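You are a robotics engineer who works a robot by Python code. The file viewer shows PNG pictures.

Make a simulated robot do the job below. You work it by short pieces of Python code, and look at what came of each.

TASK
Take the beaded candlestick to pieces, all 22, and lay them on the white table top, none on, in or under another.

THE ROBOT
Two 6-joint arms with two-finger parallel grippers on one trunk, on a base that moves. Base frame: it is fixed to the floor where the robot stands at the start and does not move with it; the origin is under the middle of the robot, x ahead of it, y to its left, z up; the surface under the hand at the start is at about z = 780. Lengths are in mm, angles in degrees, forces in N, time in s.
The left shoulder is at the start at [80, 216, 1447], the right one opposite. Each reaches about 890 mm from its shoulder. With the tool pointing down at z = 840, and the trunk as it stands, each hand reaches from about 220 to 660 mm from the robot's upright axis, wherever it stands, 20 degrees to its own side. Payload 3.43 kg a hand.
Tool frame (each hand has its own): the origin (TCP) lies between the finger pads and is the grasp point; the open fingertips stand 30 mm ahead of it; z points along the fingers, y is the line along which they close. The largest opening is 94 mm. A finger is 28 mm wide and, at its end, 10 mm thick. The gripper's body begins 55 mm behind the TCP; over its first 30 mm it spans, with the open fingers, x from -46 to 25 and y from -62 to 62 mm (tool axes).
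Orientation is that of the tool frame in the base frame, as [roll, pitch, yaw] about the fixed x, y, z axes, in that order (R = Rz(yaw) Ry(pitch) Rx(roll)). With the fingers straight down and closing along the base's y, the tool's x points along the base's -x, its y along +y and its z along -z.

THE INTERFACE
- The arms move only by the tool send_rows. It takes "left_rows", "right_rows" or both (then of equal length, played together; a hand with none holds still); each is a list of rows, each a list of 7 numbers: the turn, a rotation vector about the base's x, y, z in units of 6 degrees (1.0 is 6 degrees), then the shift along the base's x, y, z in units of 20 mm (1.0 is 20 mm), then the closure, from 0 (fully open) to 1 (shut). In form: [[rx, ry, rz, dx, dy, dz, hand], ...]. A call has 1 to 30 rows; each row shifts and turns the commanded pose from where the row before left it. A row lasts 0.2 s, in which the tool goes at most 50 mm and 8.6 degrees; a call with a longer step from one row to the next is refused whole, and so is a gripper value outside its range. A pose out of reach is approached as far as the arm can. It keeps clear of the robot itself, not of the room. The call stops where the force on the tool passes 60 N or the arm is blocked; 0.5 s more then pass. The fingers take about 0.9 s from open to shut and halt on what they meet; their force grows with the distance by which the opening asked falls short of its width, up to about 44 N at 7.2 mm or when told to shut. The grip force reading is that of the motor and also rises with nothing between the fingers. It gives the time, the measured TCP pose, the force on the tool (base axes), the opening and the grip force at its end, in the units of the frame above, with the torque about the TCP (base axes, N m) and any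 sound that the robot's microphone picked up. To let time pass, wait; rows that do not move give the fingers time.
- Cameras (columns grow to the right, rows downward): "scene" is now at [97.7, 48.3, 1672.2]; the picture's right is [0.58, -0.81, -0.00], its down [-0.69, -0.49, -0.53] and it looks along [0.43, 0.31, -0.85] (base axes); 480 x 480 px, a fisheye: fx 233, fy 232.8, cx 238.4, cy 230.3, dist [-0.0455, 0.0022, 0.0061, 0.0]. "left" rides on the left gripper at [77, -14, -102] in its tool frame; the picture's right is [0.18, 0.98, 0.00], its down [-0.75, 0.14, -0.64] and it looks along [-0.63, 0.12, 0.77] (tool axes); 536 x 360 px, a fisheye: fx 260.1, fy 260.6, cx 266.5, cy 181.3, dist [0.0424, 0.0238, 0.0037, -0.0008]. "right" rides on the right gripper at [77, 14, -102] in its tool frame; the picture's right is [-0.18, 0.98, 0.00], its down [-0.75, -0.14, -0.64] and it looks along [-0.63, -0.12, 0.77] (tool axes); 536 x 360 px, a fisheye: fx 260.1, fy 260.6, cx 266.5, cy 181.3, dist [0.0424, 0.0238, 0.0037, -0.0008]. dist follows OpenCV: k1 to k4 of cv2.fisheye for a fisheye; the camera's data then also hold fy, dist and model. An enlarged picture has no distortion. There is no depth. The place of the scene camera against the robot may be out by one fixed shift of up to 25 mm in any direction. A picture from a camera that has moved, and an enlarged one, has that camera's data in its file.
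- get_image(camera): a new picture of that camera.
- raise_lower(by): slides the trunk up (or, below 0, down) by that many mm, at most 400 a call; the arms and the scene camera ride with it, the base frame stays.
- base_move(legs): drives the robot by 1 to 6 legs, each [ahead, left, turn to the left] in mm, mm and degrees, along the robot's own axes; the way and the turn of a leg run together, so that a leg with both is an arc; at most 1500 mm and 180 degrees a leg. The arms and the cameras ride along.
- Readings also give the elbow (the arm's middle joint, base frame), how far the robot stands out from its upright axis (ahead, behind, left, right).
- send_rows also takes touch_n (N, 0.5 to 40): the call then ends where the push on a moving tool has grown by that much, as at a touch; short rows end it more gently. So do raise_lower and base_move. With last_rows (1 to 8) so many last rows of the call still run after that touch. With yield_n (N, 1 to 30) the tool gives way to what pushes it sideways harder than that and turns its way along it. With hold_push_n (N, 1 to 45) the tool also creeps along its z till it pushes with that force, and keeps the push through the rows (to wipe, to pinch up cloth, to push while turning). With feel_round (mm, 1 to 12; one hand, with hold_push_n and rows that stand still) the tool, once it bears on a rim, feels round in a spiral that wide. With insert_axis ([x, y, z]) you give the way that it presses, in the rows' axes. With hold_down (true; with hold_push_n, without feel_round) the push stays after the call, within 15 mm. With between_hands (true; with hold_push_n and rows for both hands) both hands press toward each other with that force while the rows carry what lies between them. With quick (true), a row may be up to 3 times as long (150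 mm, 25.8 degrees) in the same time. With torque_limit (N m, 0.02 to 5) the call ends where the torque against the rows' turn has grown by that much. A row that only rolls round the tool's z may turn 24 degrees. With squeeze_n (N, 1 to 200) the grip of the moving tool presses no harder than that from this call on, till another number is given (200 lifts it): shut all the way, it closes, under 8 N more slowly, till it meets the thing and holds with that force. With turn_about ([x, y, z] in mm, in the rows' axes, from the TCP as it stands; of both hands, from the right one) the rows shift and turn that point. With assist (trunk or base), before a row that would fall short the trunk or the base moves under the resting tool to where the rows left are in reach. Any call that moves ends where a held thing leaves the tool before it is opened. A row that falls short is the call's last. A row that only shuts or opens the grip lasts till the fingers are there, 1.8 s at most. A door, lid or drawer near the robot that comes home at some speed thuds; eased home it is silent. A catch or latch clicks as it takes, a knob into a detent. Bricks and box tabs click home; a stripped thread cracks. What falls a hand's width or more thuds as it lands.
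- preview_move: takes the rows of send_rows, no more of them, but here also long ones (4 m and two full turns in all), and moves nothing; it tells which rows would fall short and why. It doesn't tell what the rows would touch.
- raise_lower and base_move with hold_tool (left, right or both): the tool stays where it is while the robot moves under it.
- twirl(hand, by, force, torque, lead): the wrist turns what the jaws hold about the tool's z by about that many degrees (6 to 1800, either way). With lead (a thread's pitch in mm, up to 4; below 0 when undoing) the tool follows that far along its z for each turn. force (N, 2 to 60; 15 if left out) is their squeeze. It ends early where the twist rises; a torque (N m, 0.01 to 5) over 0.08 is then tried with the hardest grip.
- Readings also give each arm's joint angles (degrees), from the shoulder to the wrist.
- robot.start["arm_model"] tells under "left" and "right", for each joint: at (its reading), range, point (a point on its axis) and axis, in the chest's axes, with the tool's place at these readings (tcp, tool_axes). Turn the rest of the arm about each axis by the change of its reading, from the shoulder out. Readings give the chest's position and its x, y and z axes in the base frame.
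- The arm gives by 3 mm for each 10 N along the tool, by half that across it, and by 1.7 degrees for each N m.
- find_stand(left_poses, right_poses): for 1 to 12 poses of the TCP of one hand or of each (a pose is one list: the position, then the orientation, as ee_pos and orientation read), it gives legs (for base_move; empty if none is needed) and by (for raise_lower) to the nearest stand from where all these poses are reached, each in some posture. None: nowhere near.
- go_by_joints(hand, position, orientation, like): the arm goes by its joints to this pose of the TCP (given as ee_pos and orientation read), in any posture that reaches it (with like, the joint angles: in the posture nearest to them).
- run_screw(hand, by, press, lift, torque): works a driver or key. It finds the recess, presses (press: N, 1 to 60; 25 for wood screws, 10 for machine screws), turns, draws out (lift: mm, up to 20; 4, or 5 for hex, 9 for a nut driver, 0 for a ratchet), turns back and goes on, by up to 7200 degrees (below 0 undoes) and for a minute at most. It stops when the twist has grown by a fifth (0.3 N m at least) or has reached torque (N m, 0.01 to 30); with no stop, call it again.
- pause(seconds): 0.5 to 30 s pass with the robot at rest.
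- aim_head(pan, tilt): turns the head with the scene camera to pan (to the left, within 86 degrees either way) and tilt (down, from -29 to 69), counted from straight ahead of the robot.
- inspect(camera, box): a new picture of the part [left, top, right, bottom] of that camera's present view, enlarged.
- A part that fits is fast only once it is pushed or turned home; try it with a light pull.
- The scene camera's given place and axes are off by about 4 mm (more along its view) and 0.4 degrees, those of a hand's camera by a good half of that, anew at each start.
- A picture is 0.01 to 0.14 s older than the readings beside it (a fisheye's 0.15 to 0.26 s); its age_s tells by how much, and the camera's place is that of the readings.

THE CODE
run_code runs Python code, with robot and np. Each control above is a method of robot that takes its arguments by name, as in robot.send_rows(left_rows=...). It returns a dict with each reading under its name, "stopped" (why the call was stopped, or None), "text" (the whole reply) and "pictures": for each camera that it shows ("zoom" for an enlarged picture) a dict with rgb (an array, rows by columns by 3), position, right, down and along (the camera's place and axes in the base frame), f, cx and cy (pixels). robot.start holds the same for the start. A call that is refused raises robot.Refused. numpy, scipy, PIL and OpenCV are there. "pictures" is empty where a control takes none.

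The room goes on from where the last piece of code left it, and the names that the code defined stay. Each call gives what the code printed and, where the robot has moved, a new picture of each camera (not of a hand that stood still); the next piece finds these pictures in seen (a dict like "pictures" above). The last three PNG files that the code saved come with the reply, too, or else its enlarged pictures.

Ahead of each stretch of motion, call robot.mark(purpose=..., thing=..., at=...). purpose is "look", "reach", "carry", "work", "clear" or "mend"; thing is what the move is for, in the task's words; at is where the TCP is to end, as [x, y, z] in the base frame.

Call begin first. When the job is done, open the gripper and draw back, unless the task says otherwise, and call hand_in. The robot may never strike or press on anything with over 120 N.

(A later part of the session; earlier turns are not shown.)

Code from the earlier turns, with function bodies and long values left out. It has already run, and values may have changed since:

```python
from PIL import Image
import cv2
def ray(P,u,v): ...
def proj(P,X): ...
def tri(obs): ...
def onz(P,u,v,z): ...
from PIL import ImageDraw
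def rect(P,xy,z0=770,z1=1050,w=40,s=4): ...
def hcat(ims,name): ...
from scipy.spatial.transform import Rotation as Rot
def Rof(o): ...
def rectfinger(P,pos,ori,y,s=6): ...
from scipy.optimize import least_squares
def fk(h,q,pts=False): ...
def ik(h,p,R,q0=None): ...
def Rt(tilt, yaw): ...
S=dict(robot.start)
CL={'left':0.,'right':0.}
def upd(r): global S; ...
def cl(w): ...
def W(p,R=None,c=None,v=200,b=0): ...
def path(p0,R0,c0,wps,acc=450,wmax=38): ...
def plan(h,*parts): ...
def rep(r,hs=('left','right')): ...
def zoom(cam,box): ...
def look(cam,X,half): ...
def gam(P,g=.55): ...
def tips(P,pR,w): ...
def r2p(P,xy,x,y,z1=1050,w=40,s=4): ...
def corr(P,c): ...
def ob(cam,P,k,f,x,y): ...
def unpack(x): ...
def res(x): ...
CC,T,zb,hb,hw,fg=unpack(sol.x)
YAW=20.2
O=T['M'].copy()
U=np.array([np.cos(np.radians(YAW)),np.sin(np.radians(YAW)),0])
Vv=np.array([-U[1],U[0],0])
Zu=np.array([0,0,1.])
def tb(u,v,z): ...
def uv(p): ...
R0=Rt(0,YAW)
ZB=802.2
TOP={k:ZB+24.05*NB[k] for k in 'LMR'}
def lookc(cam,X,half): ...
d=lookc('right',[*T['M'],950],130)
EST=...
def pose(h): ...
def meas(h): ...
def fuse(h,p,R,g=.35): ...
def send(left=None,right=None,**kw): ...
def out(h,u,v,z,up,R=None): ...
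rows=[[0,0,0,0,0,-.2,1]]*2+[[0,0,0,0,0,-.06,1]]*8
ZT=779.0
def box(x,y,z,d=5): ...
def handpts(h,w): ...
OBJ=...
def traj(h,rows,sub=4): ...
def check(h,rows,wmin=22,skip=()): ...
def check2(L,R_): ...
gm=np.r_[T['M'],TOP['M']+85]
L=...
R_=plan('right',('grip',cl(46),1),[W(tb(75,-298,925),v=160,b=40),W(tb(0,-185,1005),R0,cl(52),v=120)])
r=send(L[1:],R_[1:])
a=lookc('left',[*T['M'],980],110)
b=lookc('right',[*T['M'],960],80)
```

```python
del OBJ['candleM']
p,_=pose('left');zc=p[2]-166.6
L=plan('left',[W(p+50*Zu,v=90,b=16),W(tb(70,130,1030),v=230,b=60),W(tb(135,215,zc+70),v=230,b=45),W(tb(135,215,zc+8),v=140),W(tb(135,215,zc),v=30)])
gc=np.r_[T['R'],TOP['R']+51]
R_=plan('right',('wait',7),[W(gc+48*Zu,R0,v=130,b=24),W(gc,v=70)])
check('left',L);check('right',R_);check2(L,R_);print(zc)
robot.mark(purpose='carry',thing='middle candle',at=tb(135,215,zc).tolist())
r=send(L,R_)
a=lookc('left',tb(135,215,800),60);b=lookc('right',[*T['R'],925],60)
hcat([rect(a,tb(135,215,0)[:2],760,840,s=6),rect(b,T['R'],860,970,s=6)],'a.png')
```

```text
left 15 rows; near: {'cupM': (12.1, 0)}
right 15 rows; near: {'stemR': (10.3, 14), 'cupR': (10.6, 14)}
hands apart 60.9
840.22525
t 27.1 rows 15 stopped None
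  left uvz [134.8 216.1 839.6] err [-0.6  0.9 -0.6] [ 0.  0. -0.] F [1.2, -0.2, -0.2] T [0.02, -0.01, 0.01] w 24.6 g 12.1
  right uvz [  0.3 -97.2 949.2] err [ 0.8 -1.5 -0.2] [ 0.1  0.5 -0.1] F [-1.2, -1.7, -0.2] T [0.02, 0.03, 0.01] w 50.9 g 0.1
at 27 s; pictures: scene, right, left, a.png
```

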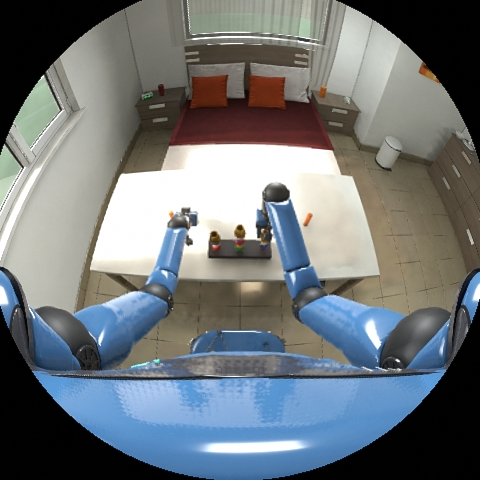

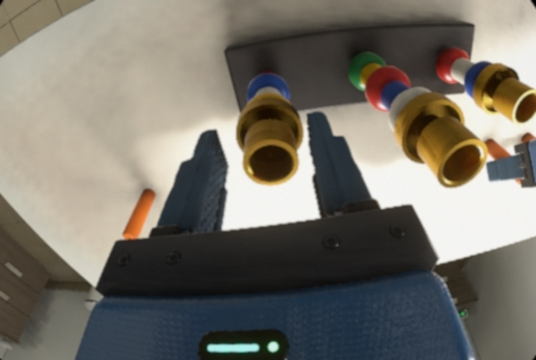

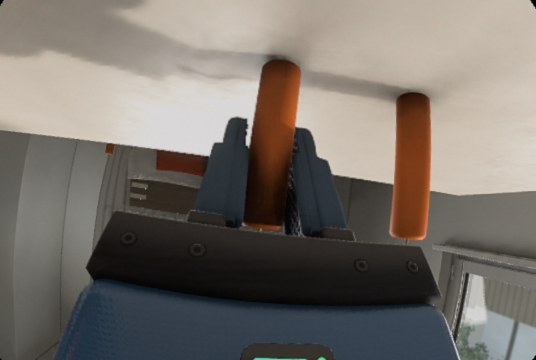

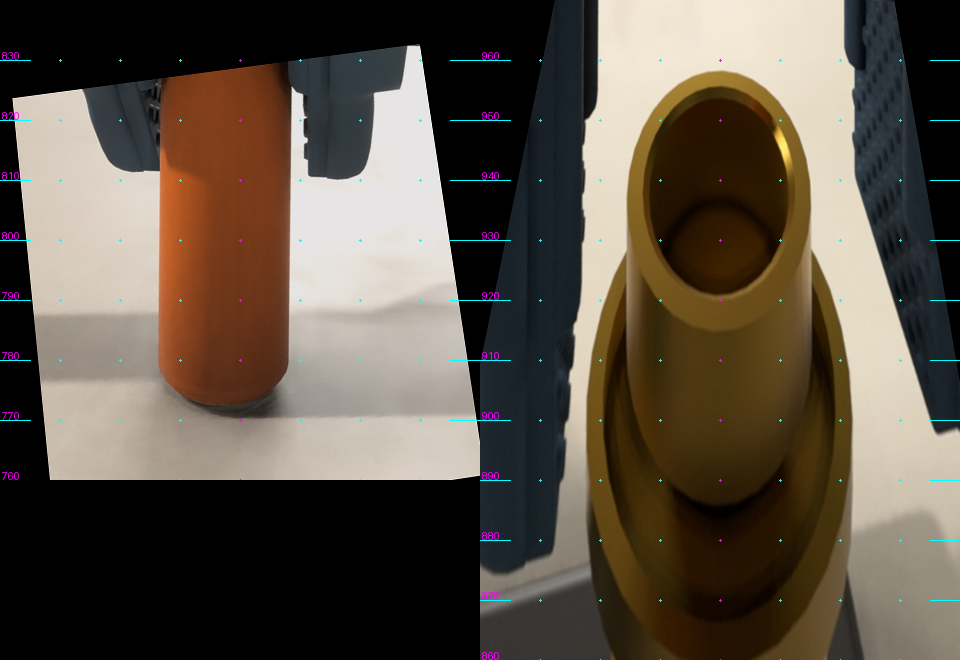

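```python
def plan_view(P,c,z,w=35,s=8,circ=(),g=.7):
    a=np.arange(-w,w,1/s);A,B=np.meshgrid(a,a);c=np.r_[np.array(c,float)[:2],z]
    X=c-A[...,None]*Vv-B[...,None]*U
    m=proj(P,X.reshape(-1,3)).reshape(A.shape+(2,)).astype(np.float32)
    im=cv2.remap(np.ascontiguousarray(P['rgb']),m[...,0],m[...,1],cv2.INTER_CUBIC)
    im=Image.fromarray((255*(im/255.)**g).astype(np.uint8));D=ImageDraw.Draw(im);m0=w*s
    D.line([(m0-8,m0),(m0+8,m0)],fill=(255,0,255));D.line([(m0,m0-8),(m0,m0+8)],fill=(255,0,255))
    for r_ in circ: D.ellipse([m0-r_*s,m0-r_*s,m0+r_*s,m0+r_*s],outline=(0,255,255))
    return im
pm=meas('right')[0];print(uv(pm),uv(pose('right')[0]))
hcat([plan_view(b,pm,TOP['R']+43.5,circ=[14.75]),plan_view(b,pm,TOP['R']+12,circ=[21])],'a.png')
```

```text
[  0.3 -97.2 949.2] [  0.1 -96.1 949.3]
at 27 s; pictures: a.png
```

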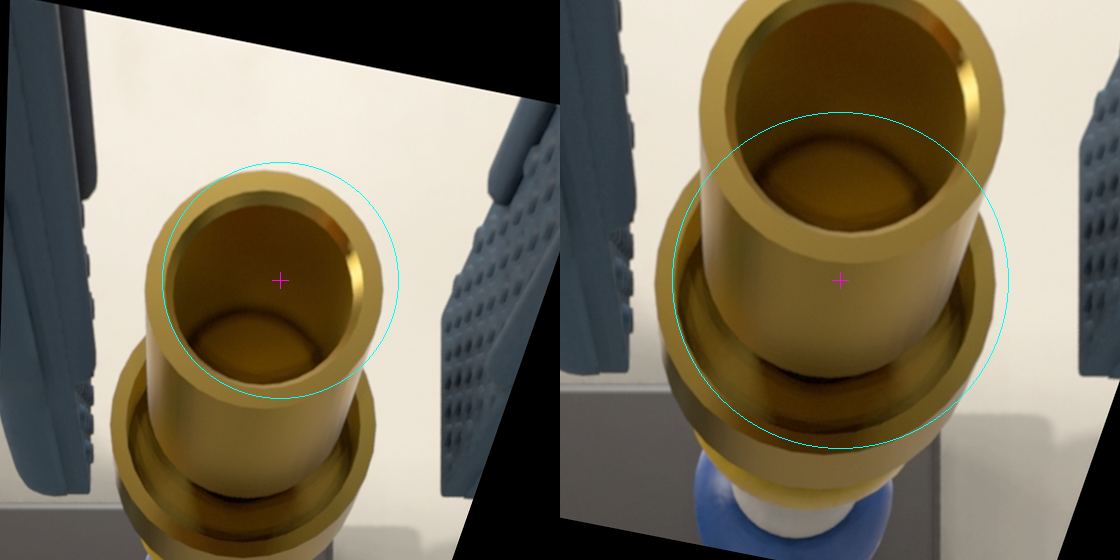

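```python
OBJ['candleM']=(tb(135,216.5,0),11,ZT,ZT+92)
p,_=pose('right')
robot.mark(purpose='clear',thing='middle candle',at=tb(30,215,915).tolist())
send(plan('left',('grip',cl(46),1)))
robot.mark(purpose='reach',thing='right candle cup',at=(p+2.3*Vv-.7*U).tolist())
L=plan('left',[W(tb(85,215,890),v=150,b=30),W(tb(30,215,915),v=150)]);check('left',L)
r=send(L,plan('right',[W(p+2.3*Vv-.7*U,c=cl(40),v=20)],('wait',2),('grip',1,2)),squeeze_n=20)
robot.mark(purpose='work',thing='right candle cup',at=(p+5*Zu).tolist())
r=send(right=[[0,0,0,0,0,.035,1]]*7,touch_n=2.5)
a=lookc('left',[*T['R'],870],70);b=lookc('right',[*T['R'],900],80);c=lookc('scene',tb(0,0,850),36)
hcat([rect(a,T['R'],770,970),Image.fromarray(b['rgb']),Image.fromarray(c['rgb'])],'a.png')
```

```text
t 27.6 rows 1 stopped None
  left uvz [134.7 217.2 839.4] err [-0.9  1.6 -0.6] [ 0.  0. -0.] F [0.7, 0.0, -0.5] T [0.01, 0.01, 0.0] w 45.7 g 0.0
  ! left_mean force: [-0.04, -0.19, -0.48]
  ! right_mean force: [-0.17, 0.05, 0.2]
left 6 rows; near: {'candleM': (10.2, 1)}
t 29.4 rows 6 stopped None
  left uvz [ 29.2 213.7 917.4] err [-0.3 -1.5  2.4] [ 0.  0. -0.] F [-0.1, -0.1, 0.9] T [0.0, 0.01, 0.03] w 45.7 g 0.1
  right uvz [  0.4 -93.7 949.4] err [0.9 0.4 0.1] [ 0.2 -0.2 -0.1] F [-0.8, -1.5, 1.5] T [0.04, 0.13, -0.03] w 29.3 g 16.8
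t 30.3 rows 7 stopped stopped in row 2 (right hand): the force on the tool changed by as much as was asked; the commanded pose now lies on the row's line, as far along as the tool got
  right uvz [  0.4 -93.7 949.4] err [ 0.6  0.3 -4.9] [ 0.1 -0.1 -0. ] F [-0.6, -0.7, 1.6] T [0.08, 0.07, 0.0] w 29.3 g 21.4
at 30 s; pictures: scene, right, left, a.png
```

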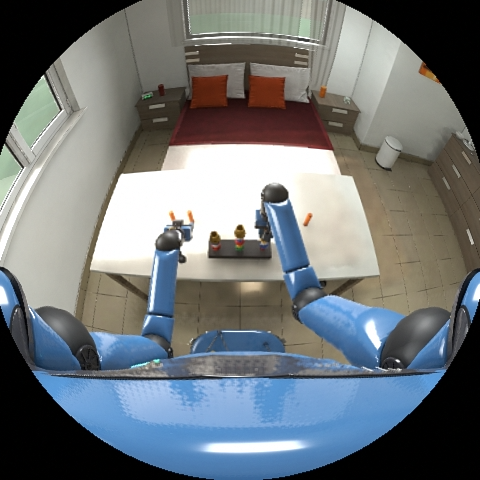

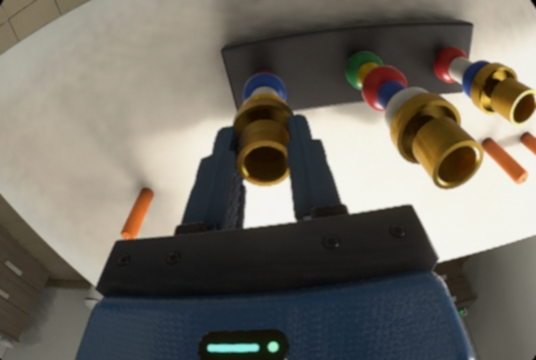

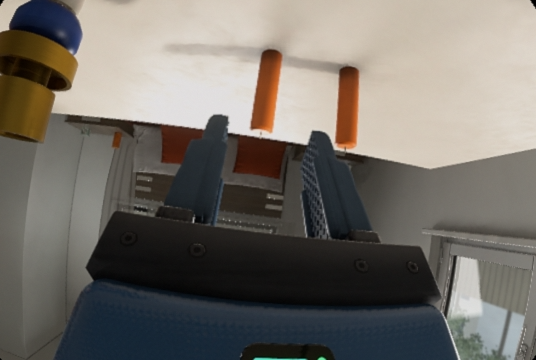

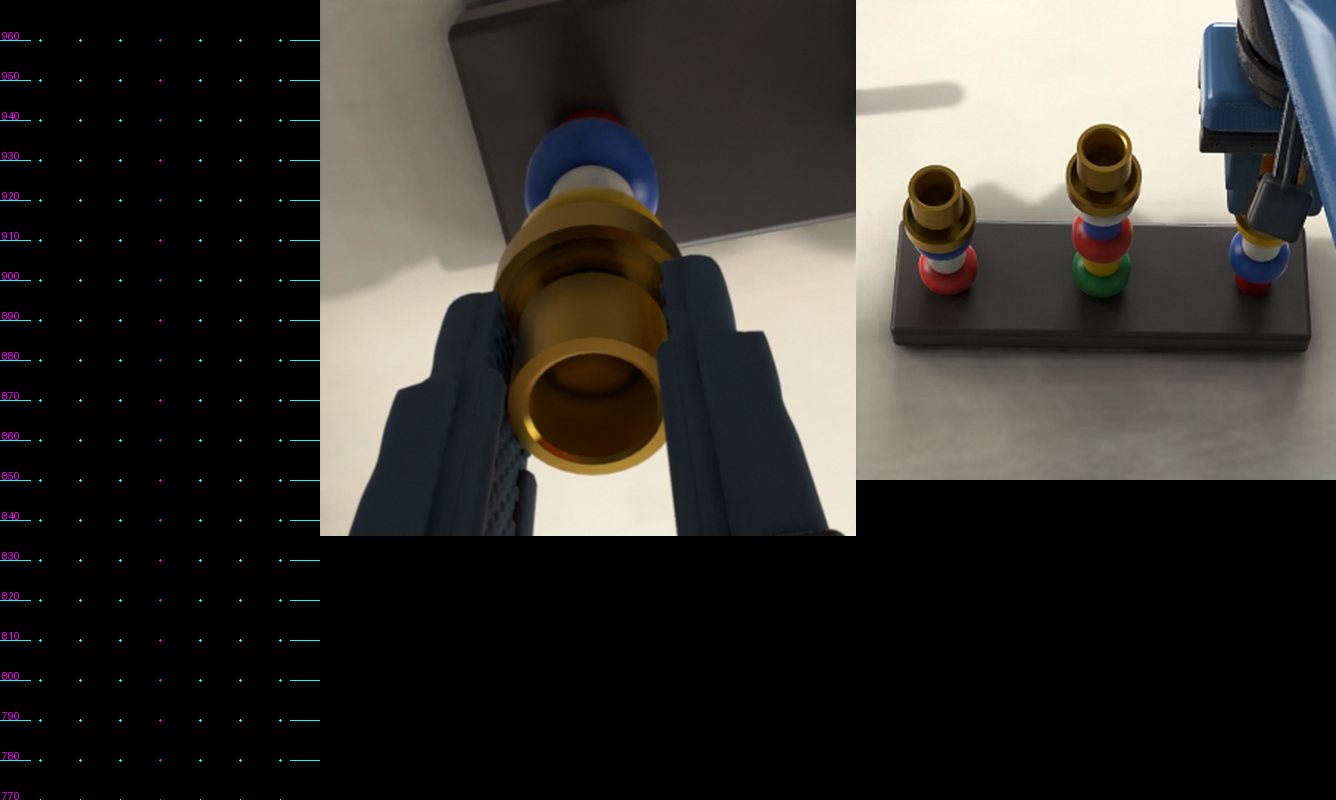

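```python
c0=c
r=send(right=[[0,0,0,0,0,.035,1]]*4+[[0,0,0,0,0,0,1]]*3,touch_n=6.5)
b=lookc('right',[*T['R'],900],80);c=lookc('scene',tb(0,0,850),36)
hcat([Image.fromarray(b['rgb']),Image.fromarray(c['rgb'])],'a.png')
```

```text
t 31.8 rows 7 stopped stopped in row 5 (right hand): the force on the tool changed by as much as was asked; the commanded pose now lies on the row's line, as far along as the tool got
  right uvz [  0.3 -93.6 949.4] err [-0.1  0.  -2.8] [-0.  0.  0.] F [2.3, -0.2, 0.4] T [-0.07, -0.01, 0.03] w 29.3 g 21.6
at 32 s; pictures: scene, a.png
```

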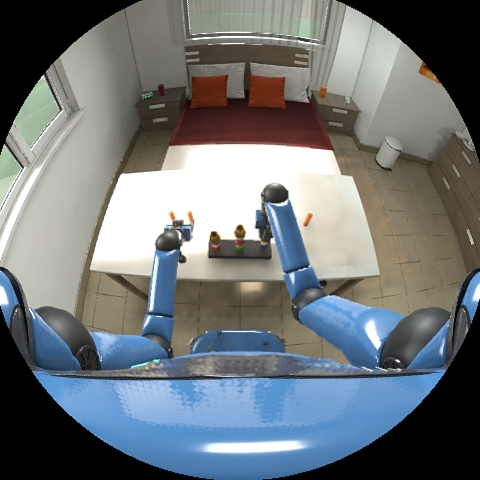

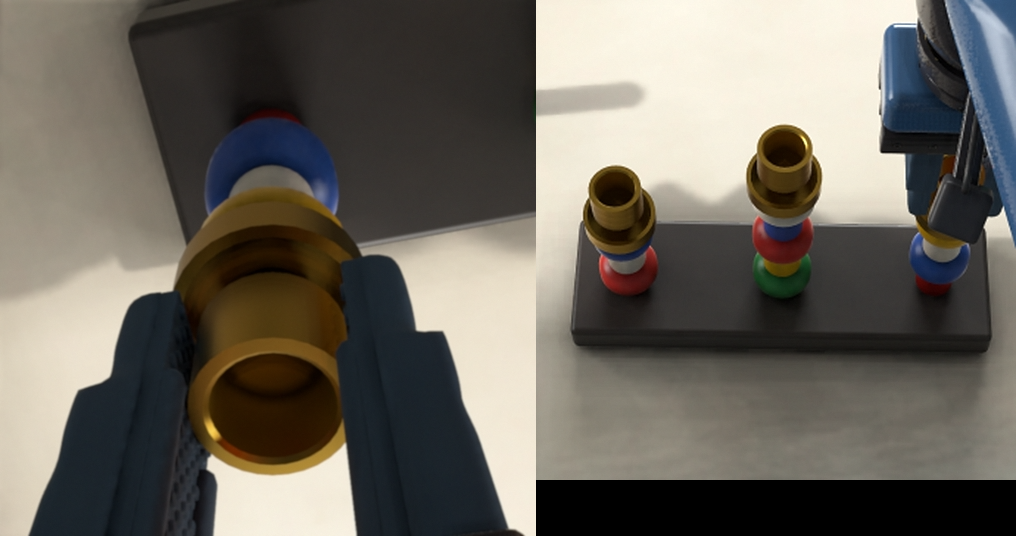

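```python
robot.mark(purpose='work',thing='right candle cup',at=S['right_ee_pos'])
r=send(right=[[0,0,.4,0,0,0,1]]*4+[[0,0,1,0,0,0,1]]*3,torque_limit=0.4,squeeze_n=35)
print(r['text'])
b=lookc('right',[*T['R'],900],100);c=lookc('scene',tb(0,0,850),36)
hcat([Image.fromarray(b['rgb']),Image.fromarray(c['rgb'])],'a.png')
```

```text
t 33.5 rows 7 stopped None
  right uvz [  0.3 -93.8 949.5] err [ 0.1 -0.1  0.1] [0.1 0.1 0. ] F [2.6, -0.1, -0.1] T [0.0, -0.07, -0.02] w 28.9 g 34.1
time_s: 33.5
left_ee_pos: [636.1, 322.6, 916.3]
left_orientation: [179.7, 44.8, -160.0]
left_wrist_force: [-0.1, 0.2, -0.3]
left_ft_torque: [0.0, -0.05, 0.03]
left_gripper_width: 45.7
left_gripper_force: 0.1
left_joint angles: [-0.6, -3.4, 0.0, 96.4, 0.1, -48.2, -0.4]
left_elbow: [201.9, 160.9, 1082.2]
right_ee_pos: [715.6, 22.5, 949.5]
right_orientation: [179.7, 0.1, -132.3]
right_wrist_force: [2.6, -0.1, -0.1]
right_ft_torque: [0.0, -0.07, -0.02]
right_gripper_width: 28.9
right_gripper_force: 34.1
right_joint angles: [-14.5, 17.3, 0.0, 87.0, 0.2, -104.3, -12.1]
right_elbow: [458.3, -164.6, 1114.1]
right joints allow a turn about the tool's z of: [180.0, -160.0]
trunk travel left (down, up): [-778.0, 62.0]
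robot x, y, heading: [190.2, -72.5, 21.1]
stands out: [591.0, 380.0, 351.0, 368.0]
chest position: [188.9, -74.6, 1446.8]
chest axes: [[0.9334, 0.3588, -0.0007], [-0.3588, 0.9334, 0.0], [0.0007, 0.0002, 1.0]]
head pan, tilt: [0.1, 59.9]
at 34 s; pictures: scene, right, a.png
```

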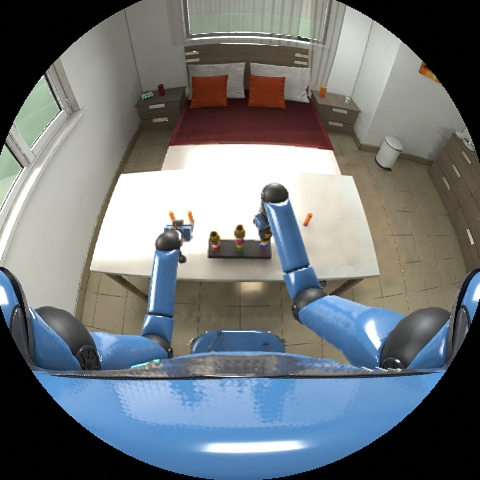

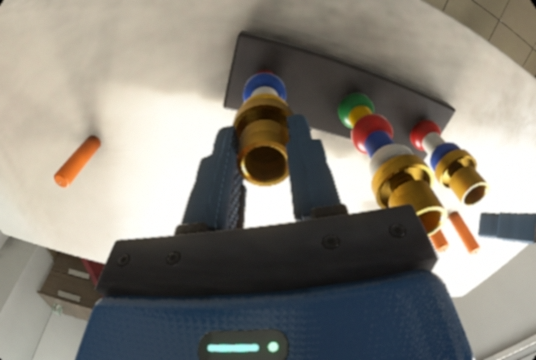

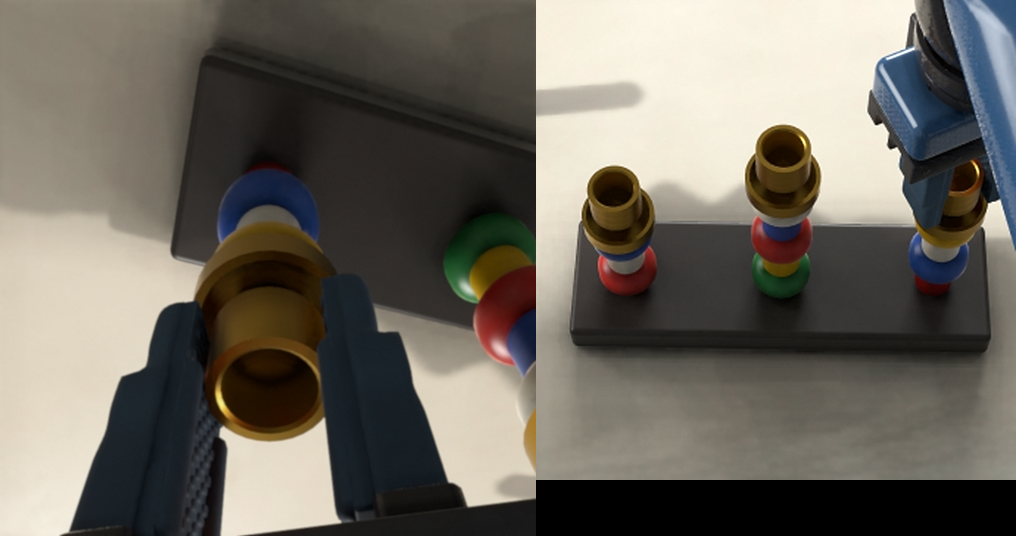

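```python
def resync(h): EST[h]=meas(h)
r=upd(robot.twirl(hand='right',by=-540,force=18,lead=-1.5));print(r['text']);resync('right')
b=lookc('right',[*T['R'],925],60);c=lookc('scene',tb(0,0,850),36)
hcat([Image.fromarray(b['rgb']),Image.fromarray(c['rgb'])],'a.png')
```

```text
time_s: 81.2
left_ee_pos: [635.7, 322.5, 916.6]
left_orientation: [179.8, 44.9, -160.0]
left_wrist_force: [0.9, -0.1, -0.1]
left_mean force: [0.08, 0.14, 0.25]
left_ft_torque: [-0.02, 0.01, 0.02]
left_gripper_width: 45.7
left_gripper_force: 0.0
left_joint angles: [-0.6, -3.4, 0.0, 96.4, 0.1, -48.2, -0.4]
left_elbow: [201.9, 160.9, 1082.2]
right_ee_pos: [716.8, 21.8, 950.4]
right_orientation: [179.5, 0.4, -132.6]
right_wrist_force: [0.2, -0.7, 0.9]
right_mean force: [-0.23, 0.05, 0.17]
right_ft_torque: [-0.02, -0.01, -0.03]
right_gripper_width: 45.3
right_gripper_force: 0.0
right_joint angles: [-14.4, 17.4, 0.0, 87.2, 0.6, -104.5, -11.9]
right_elbow: [458.1, -162.3, 1113.7]
trunk travel left (down, up): [-778.0, 62.0]
robot x, y, heading: [190.2, -72.5, 21.1]
stands out: [591.0, 380.0, 351.0, 368.0]
chest position: [189.6, -73.5, 1447.1]
chest axes: [[0.9335, 0.3587, -0.0002], [-0.3587, 0.9335, 0.0], [0.0002, 0.0001, 1.0]]
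head pan, tilt: [0.1, 59.9]
fingers rolled: -540.0
strokes: 5
at 81 s; pictures: scene, right, a.png
```

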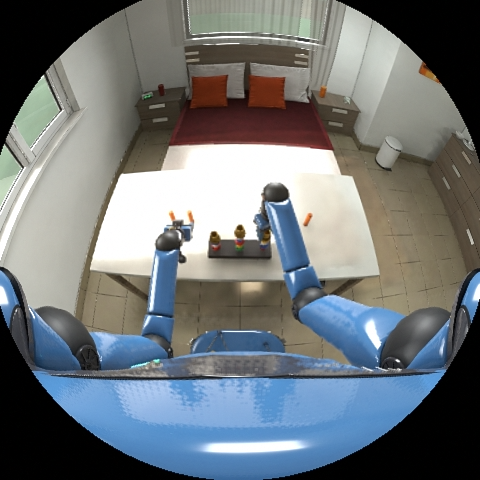

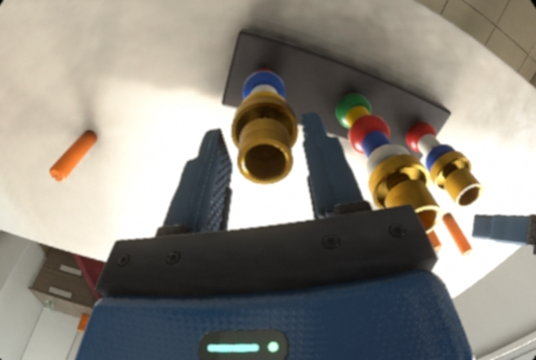

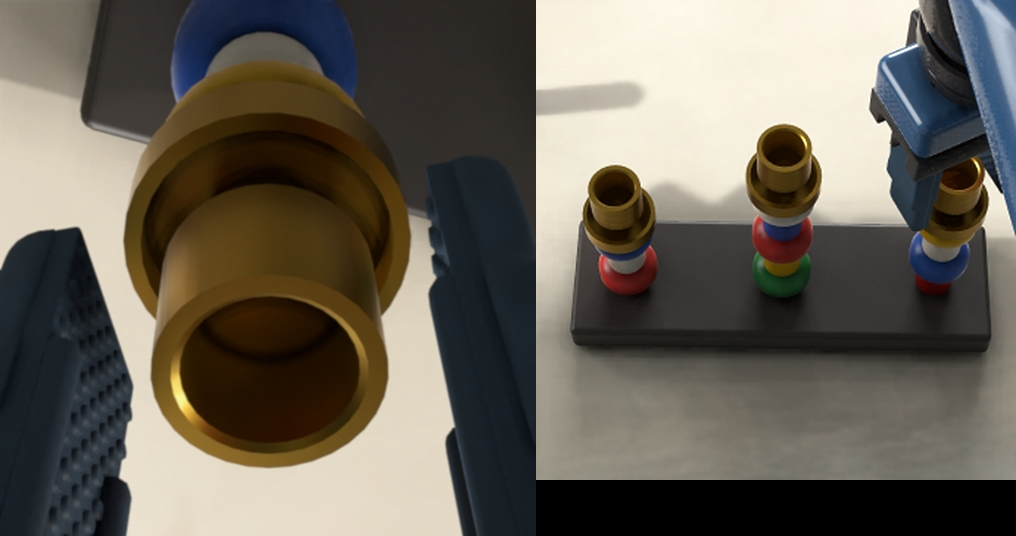

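```python
def fitcirc(P,pts,rad,z0):
    def f(x): return [np.linalg.norm(onz_(P,u,v,x[2])[:2]-x[:2])-rad for u,v in pts]
    c=np.mean([onz_(P,u,v,z0) for u,v in pts],0);s=least_squares(f,c);return s.x,np.abs(s.fun).max()
def onz_(P,u,v,z): p,d=ray(P,u,v);return p+d*(z-p[2])/d[2]
hcat([plan_view(b,T['R'],TOP['R']+12,circ=[21],w=28),plan_view(b,T['R'],TOP['R']+43.5,circ=[14.75],w=28),plan_view(b,T['R'],TOP['R']+45.5,circ=[14.75],w=28)],'a.png')
s1=lookc('scene',[*T['R'],925],12);s2=lookc('scene',[*T['L'],901],12)
hcat([plan_view(s1,T['R'],TOP['R']+12,circ=[21],w=28),plan_view(s1,T['R'],TOP['R']+43.5,circ=[14.75],w=28)],'b.png')
hcat([plan_view(s2,T['L'],TOP['L']+12,circ=[21],w=28),plan_view(s2,T['L'],TOP['L']+43.5,circ=[14.75],w=28)],'c.png')
```

```text
at 81 s; pictures: a.png, b.png, c.png
```

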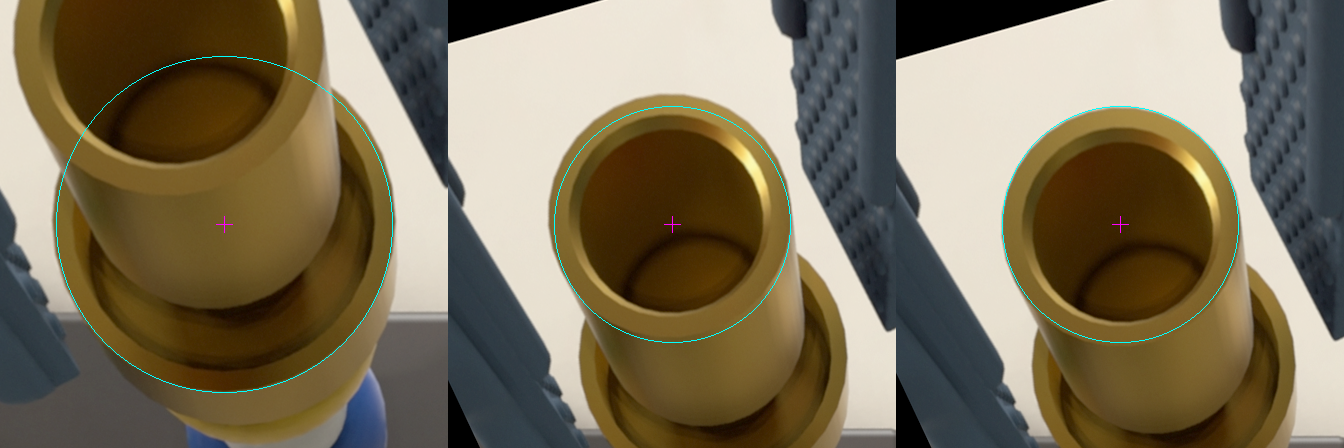

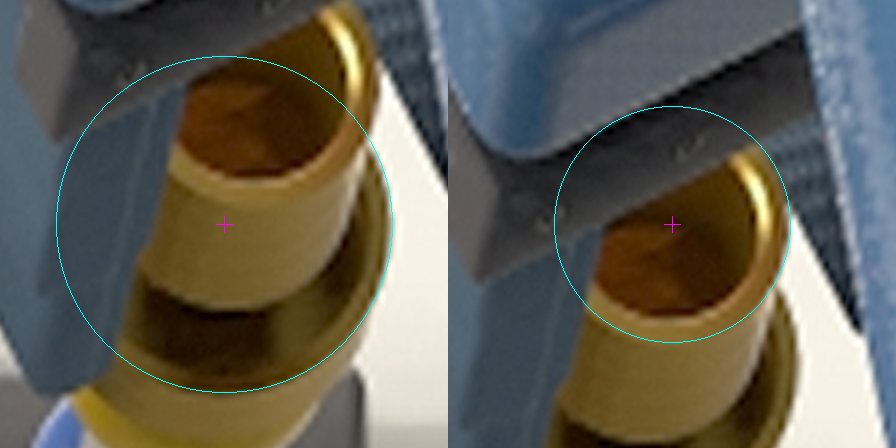

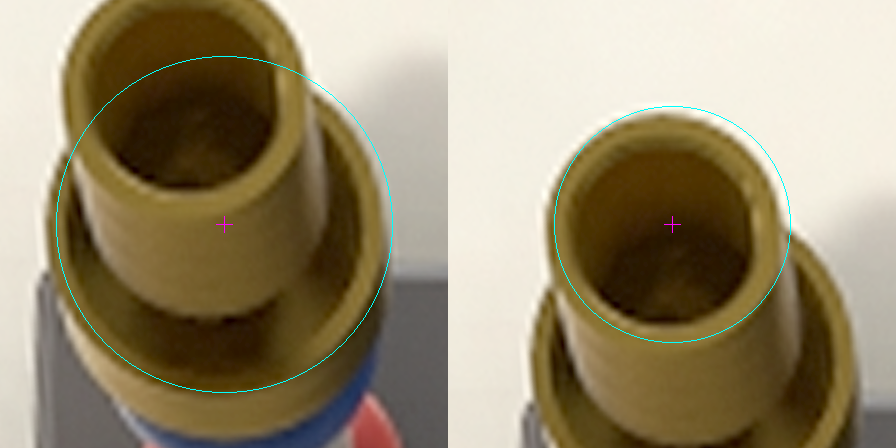

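```python
r=upd(robot.twirl(hand='right',by=-1800,force=18,lead=-1.5));print('\n'.join(l for l in r['text'].split('\n') if not l.startswith('left')));resync('right')
b=lookc('right',[*T['R'],925],60);c=lookc('scene',tb(0,0,850),36)
hcat([Image.fromarray(b['rgb']),Image.fromarray(c['rgb'])],'a.png')
```

```text
time_s: 143.7
right_ee_pos: [715.5, 22.0, 954.9]
right_orientation: [179.8, 0.8, 8.2]
right_wrist_force: [-0.1, 0.1, -0.1]
right_mean force: [0.18, 0.12, 0.04]
right_ft_torque: [0.02, -0.01, 0.04]
right_gripper_width: 45.3
right_gripper_force: 0.0
right_joint angles: [-14.5, 17.9, 0.0, 87.1, 0.3, -105.8, -152.6]
right_elbow: [461.3, -160.8, 1112.7]
trunk travel left (down, up): [-778.0, 62.0]
robot x, y, heading: [190.2, -72.5, 21.1]
stands out: [626.0, 380.0, 351.0, 368.0]
chest position: [189.5, -73.5, 1447.1]
chest axes: [[0.9335, 0.3587, -0.0001], [-0.3587, 0.9335, 0.0], [0.0001, 0.0001, 1.0]]
head pan, tilt: [0.1, 59.9]
fingers rolled: -860.0
strokes: 6
at 144 s; pictures: scene, right, a.png
```

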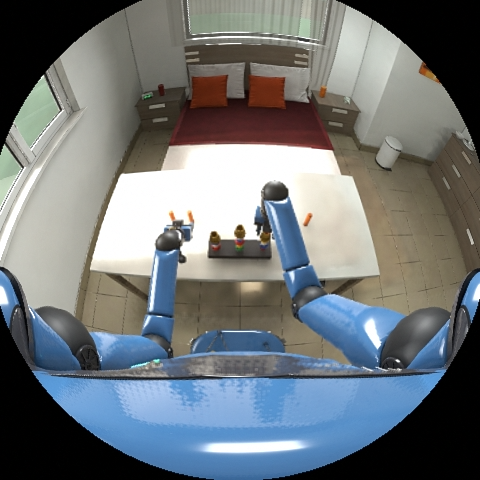

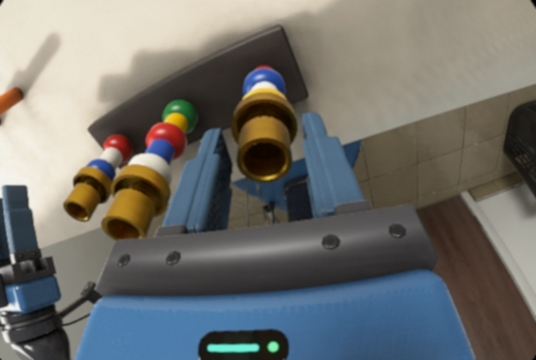

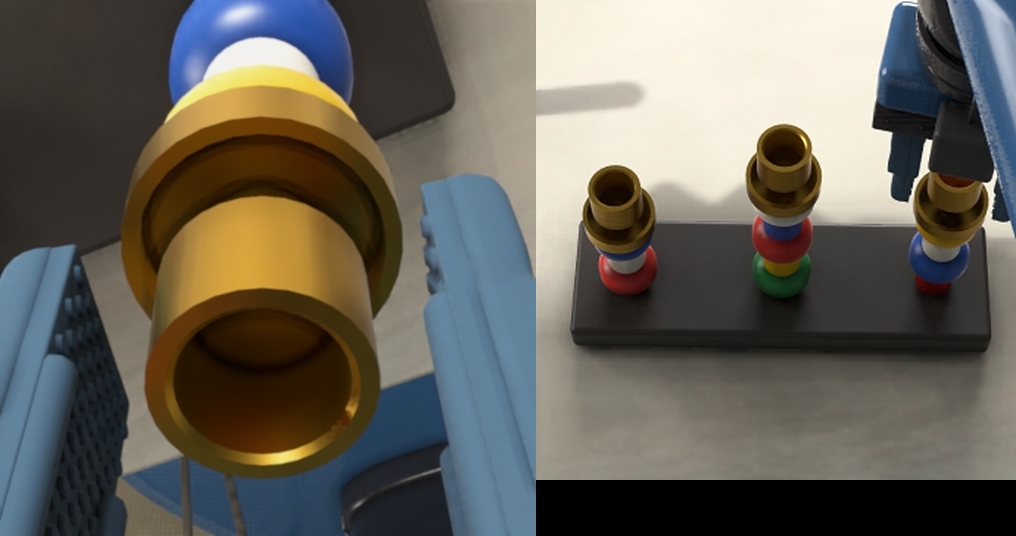

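```python
print(r['stopped'],[k for k in r.keys() if not k.startswith(('left','right'))])
hcat([plan_view(b,T['R'],TOP['R']+12,circ=[21],w=28),plan_view(b,T['R'],TOP['R']+47.5,circ=[14.75],w=28),plan_view(b,T['R'],TOP['R']+49.5,circ=[14.75],w=28)],'a.png')
s1=lookc('scene',[*T['R'],925],12)
hcat([plan_view(s1,T['R'],TOP['R']+12,circ=[21],w=28),plan_view(s1,T['R'],TOP['R']+48.5,circ=[14.75],w=28)],'b.png')
```

```text
None ['stopped', 'text', 'time_s', 'trunk travel left (down, up)', 'robot x, y, heading', 'stands out', 'chest position', 'chest axes', 'head pan, tilt', 'fingers rolled', 'strokes', 'pictures']
at 144 s; pictures: a.png, b.png
```

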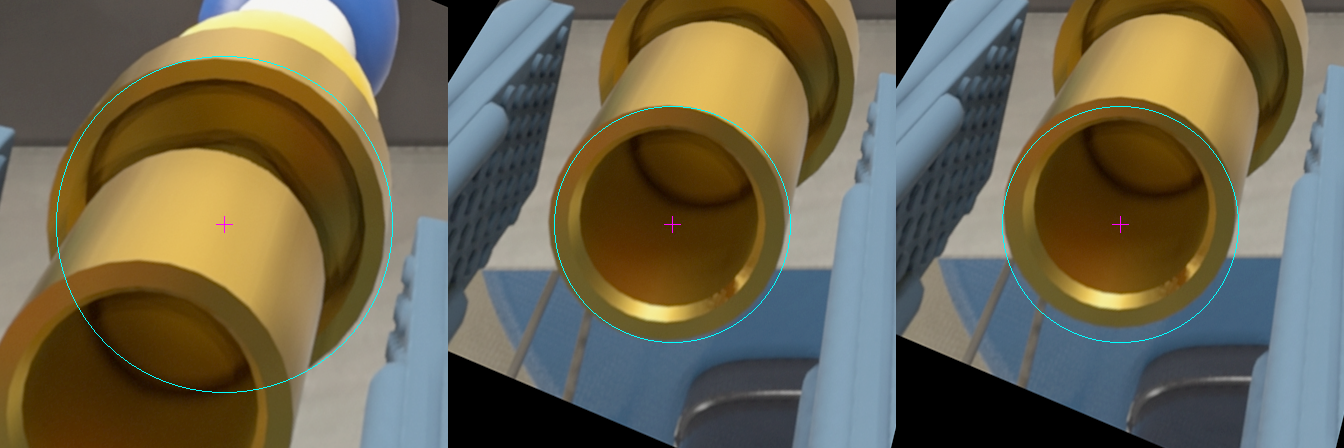

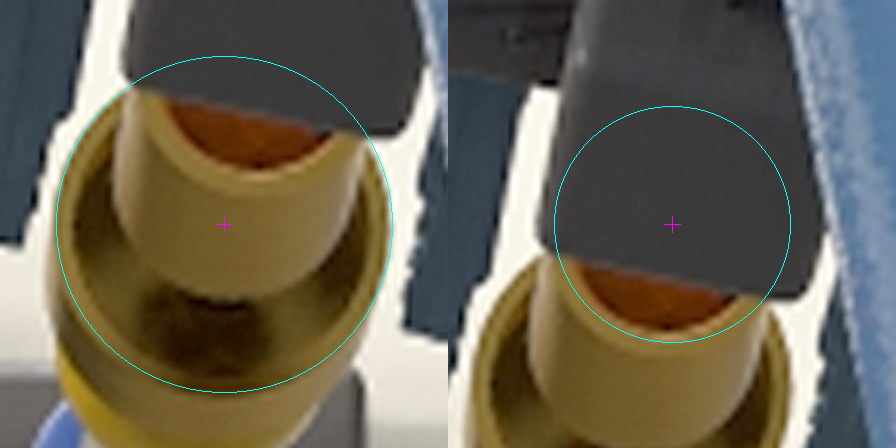

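```python
def roll(h,deg,c,dz=0,step=23):
    # turn about the tool's own axis, anticlockwise from above for deg>0
    ax=-pose(h)[1][:,2];n=int(np.ceil(abs(deg)/step))+1;w=np.ones(n);w[[0,-1]]=.5;w/=w.sum()
    return [[*map(float,ax*deg*k/6),*map(float,ax*dz*k/20),c] for k in w]
def j6(h): return S[h+'_joint angles'][6]
EST['right']=(meas('right')[0],Rt(0,S['right_orientation'][2]+180))
print(pose('right')[1].round(2),meas('right')[1].round(2))
rows=roll('right',-(156-j6('right')),cl(42))
print(robot.preview_move(right_rows=rows)['text'])
robot.mark(purpose='work',thing='right candle cup',at=S['right_ee_pos'])
r=send(right=rows+[[0,0,0,0,0,0,1]],squeeze_n=18);print(S['right_joint angles'])
```

```text
[[ 0.99  0.14  0.  ]
 [ 0.14 -0.99  0.  ]
 [ 0.    0.   -1.  ]] [[ 0.99  0.14 -0.01]
 [ 0.14 -0.99 -0.01]
 [-0.01  0.   -1.  ]]
every row is in reach
t 148.6 rows 16 stopped None
  right uvz [ -0.3 -94.1 953.3] err [-0.4  0.  -1.6] [-0.7  0.5 -0.2] F [-1.8, 2.9, 0.9] T [-0.01, -0.05, -0.02] w 29.1 g 16.9
[-14.7, 18.0, 0.0, 86.8, -0.2, -105.7, 156.3]
at 149 s; pictures: scene, right
```

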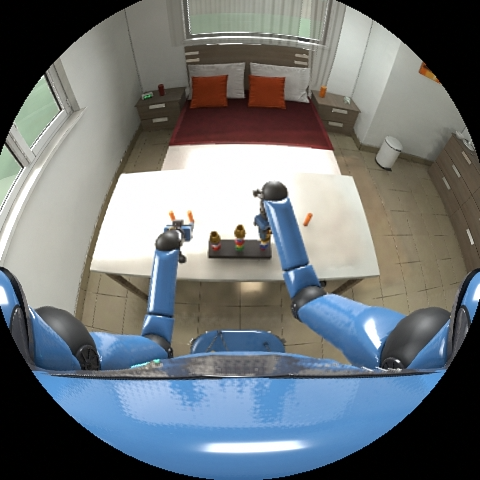

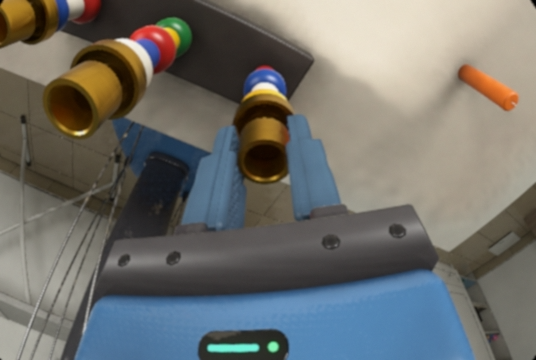

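```python
def pull(h):
    a={h:[[0,0,0,0,0,.05,1]]*4};r=send(**a,touch_n=4.5);return r['stopped'] is None
rows=roll('right',315,1,1.0)
try: r=send(right=rows,torque_limit=.5)
except robot.Refused as e:
    print(e);r=send(right=roll('right',315,1,0),torque_limit=.5)
free=pull('right');print(free,S['right_joint angles'])
b=lookc('right',[*T['R'],925],60);c=lookc('scene',tb(0,0,850),36)
hcat([Image.fromarray(b['rgb']),Image.fromarray(c['rgb'])],'a.png')
```

```text
t 152.0 rows 15 stopped None
  right uvz [ -0.6 -94.5 955.1] err [-0.4 -0.5 -0.2] [-0.3  0.3  0.1] F [1.2, -0.6, -0.6] T [0.02, 0.01, 0.0] w 28.7 g 17.0
t 153.3 rows 4 stopped None
  right uvz [ -1.8 -94.7 958.6] err [-1.3 -0.9 -0.7] [-0.1  0.2  0. ] F [0.3, 0.1, -0.2] T [-0.01, -0.01, -0.01] w 28.7 g 16.8
True [-14.8, 17.8, 0.0, 88.2, -0.2, -106.7, -158.8]
at 153 s; pictures: scene, right, a.png
```

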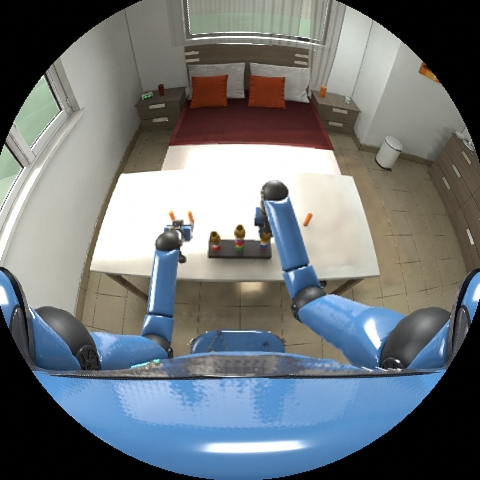

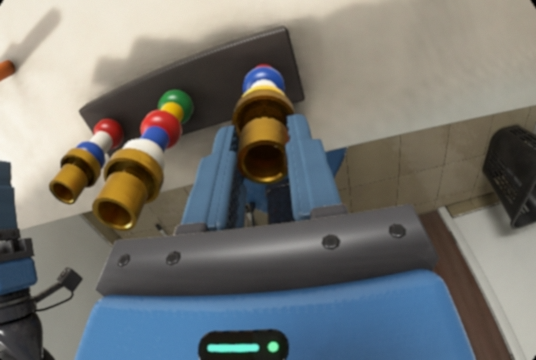

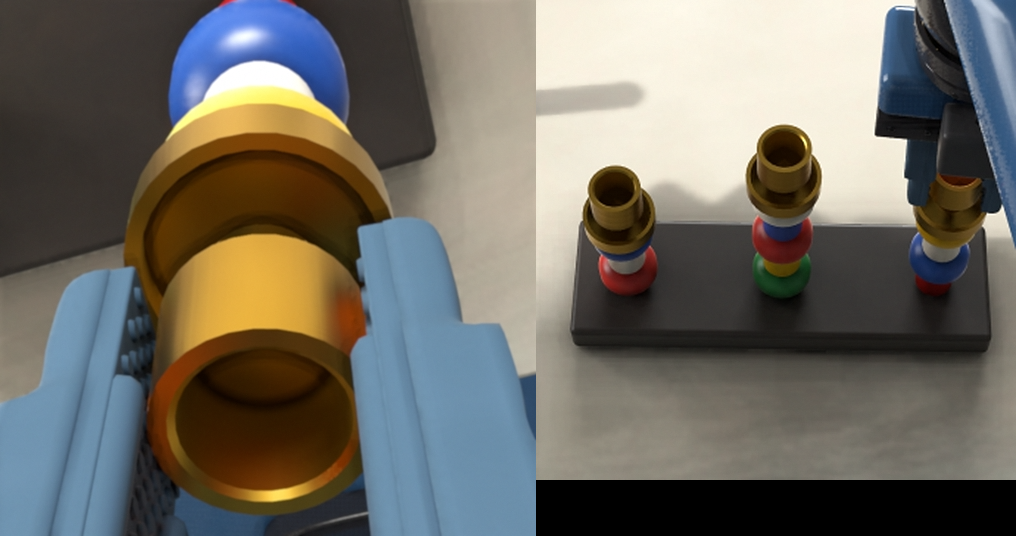

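```python
def Ry(y,t=0): return Rt(t,YAW+y)
def yawof(h): R=pose(h)[1];return (np.degrees(np.arctan2(-R[0,1],R[1,1]))-YAW+180)%360-180
p,Rr=pose('right');y=yawof('right');print(y)
OBJ.pop('cupR')
R_=plan('right',[W(p+40*Zu,Ry(y-18),v=70,b=14),W(tb(30,-230,975),Ry(y-100),v=200,b=60),W(tb(55,-340,890),Ry(20),v=200,b=40),W(tb(55,-340,835),Ry(0),v=120)])
gc=np.r_[T['L'],TOP['L']+51]
L=plan('left',[W(tb(12,190,985),Ry(-45,15),v=150,b=40),W(gc+55*Zu,Ry(-125),cl(48),v=150,b=18),W(gc,Ry(-172),v=70)])
check('left',L);check('right',R_);check2(L,R_)
n=max(len(L),len(R_));pad=lambda x,n:x+[[0,0,0,0,0,0,x[-1][6]]]*(n-len(x))
print(robot.preview_move(left_rows=pad(L,n),right_rows=pad(R_,n))['text'])
```

```text
174.3724360945767
left 23 rows; near: {'stemL': (9.5, 22), 'cupL': (8.7, 22), 'stemM': (23.6, 21), 'cupM': (22.8, 22)}
right 24 rows; near: {'stemR': (20.8, 0)}
hands apart 167.3
every row is in reach
at 153 s; pictures: scene
```

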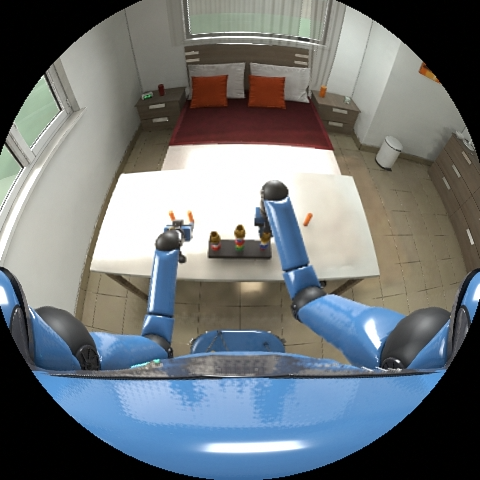

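```python
robot.mark(purpose='carry',thing='right candle cup',at=tb(55,-340,828).tolist())
r=send(L,R_);print(S['left_joint angles'],S['right_joint angles'])
a=lookc('left',[*T['L'],905],60);b=lookc('right',tb(55,-340,800),60);c=lookc('scene',[*T['R'],900],14);d=lookc('left',[*T['R'],900],35)
pm=meas('left')[0];print(uv(pm))
hcat([plan_view(a,pm,TOP['L']+43.5,circ=[14.75],w=30),rect(b,tb(55,-340,0)[:2],750,850,s=5)],'a.png')
hcat([Image.fromarray(c['rgb']),rect(d,T['R'],850,950,s=5)],'b.png')
```

```text
Traceback (most recent call last):
  File "code31", line 2, in <module>
    r=send(L,R_);print(S['left_joint angles'],S['right_joint angles'])
  File "code15", line 12, in send
    r=upd(robot.send_rows(**a,**kw));print('t',r['time_s'],'rows',n,'stopped',r['stopped'])
          ~~~~~~~~~~~~~~~^^^^^^^^^^
Refused: row 4 steps farther than a row can; nothing moved
at 153 s; pictures: scene
```

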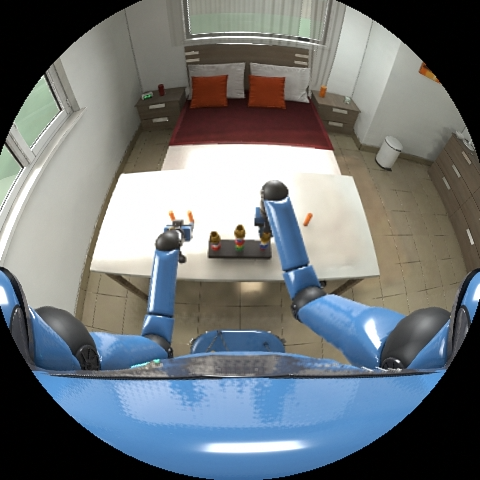

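```python
_path=path
def path(p0,R0,c0,wps,acc=450):
    for wm in (38,36,34,32,30,27,24,20):
        o=_path(p0,R0,c0,wps,acc,wm);a=np.array(o[0])
        if np.linalg.norm(a[:,:3],axis=1).max()*6<8.5 and np.linalg.norm(a[:,3:6],axis=1).max()*20<49.5: return o
    raise ValueError('step')
R_=plan('right',[W(p+40*Zu,Ry(y-18),v=70,b=14),W(tb(30,-230,975),Ry(y-100),v=200,b=60),W(tb(55,-340,890),Ry(20),v=200,b=40),W(tb(55,-340,835),Ry(0),v=120)])
L=plan('left',[W(tb(12,190,985),Ry(-45,15),v=150,b=40),W(gc+55*Zu,Ry(-125),cl(48),v=150,b=18),W(gc,Ry(-172),v=70)])
check('left',L);check('right',R_)
robot.mark(purpose='carry',thing='right candle cup',at=tb(55,-340,828).tolist())
r=send(L,R_);print(S['left_joint angles'],S['right_joint angles'])
a=lookc('left',[*T['L'],905],60);b=lookc('right',tb(55,-340,800),60);c=lookc('scene',[*T['R'],900],14);d=lookc('left',[*T['R'],900],35)
pm=meas('left')[0];print(uv(pm))
hcat([plan_view(a,pm,TOP['L']+43.5,circ=[14.75],w=30),rect(b,tb(55,-340,0)[:2],750,850,s=5)],'a.png')
hcat([Image.fromarray(c['rgb']),rect(d,T['R'],850,950,s=5)],'b.png')
```

```text
left 27 rows; near: {'stemL': (9.5, 26), 'cupL': (8.7, 26), 'stemM': (23.6, 25), 'cupM': (22.8, 26)}
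right 26 rows; near: {'stemR': (20.8, 0)}
t 159.1 rows 27 stopped None
  left uvz [  1.3  96.8 925.9] err [0.8 1.7 0.5] [-0.  -0.  -0.2] F [0.0, 0.5, 0.2] T [-0.04, -0.02, 0.01] w 47.8 g 0.0
  right uvz [  53.  -340.7  833.8] err [-1.6 -1.4 -1.2] [ 0.1 -0.3  0.2] F [0.6, -0.3, -0.8] T [-0.04, 0.0, 0.01] w 28.7 g 16.8
[-15.4, 17.7, 0.0, 82.2, 0.0, -99.9, -157.6] [14.8, 29.5, 0.0, 47.1, 0.0, -76.3, -14.1]
[  1.3  96.8 925.9]
at 159 s; pictures: scene, right, left, a.png, b.png
```

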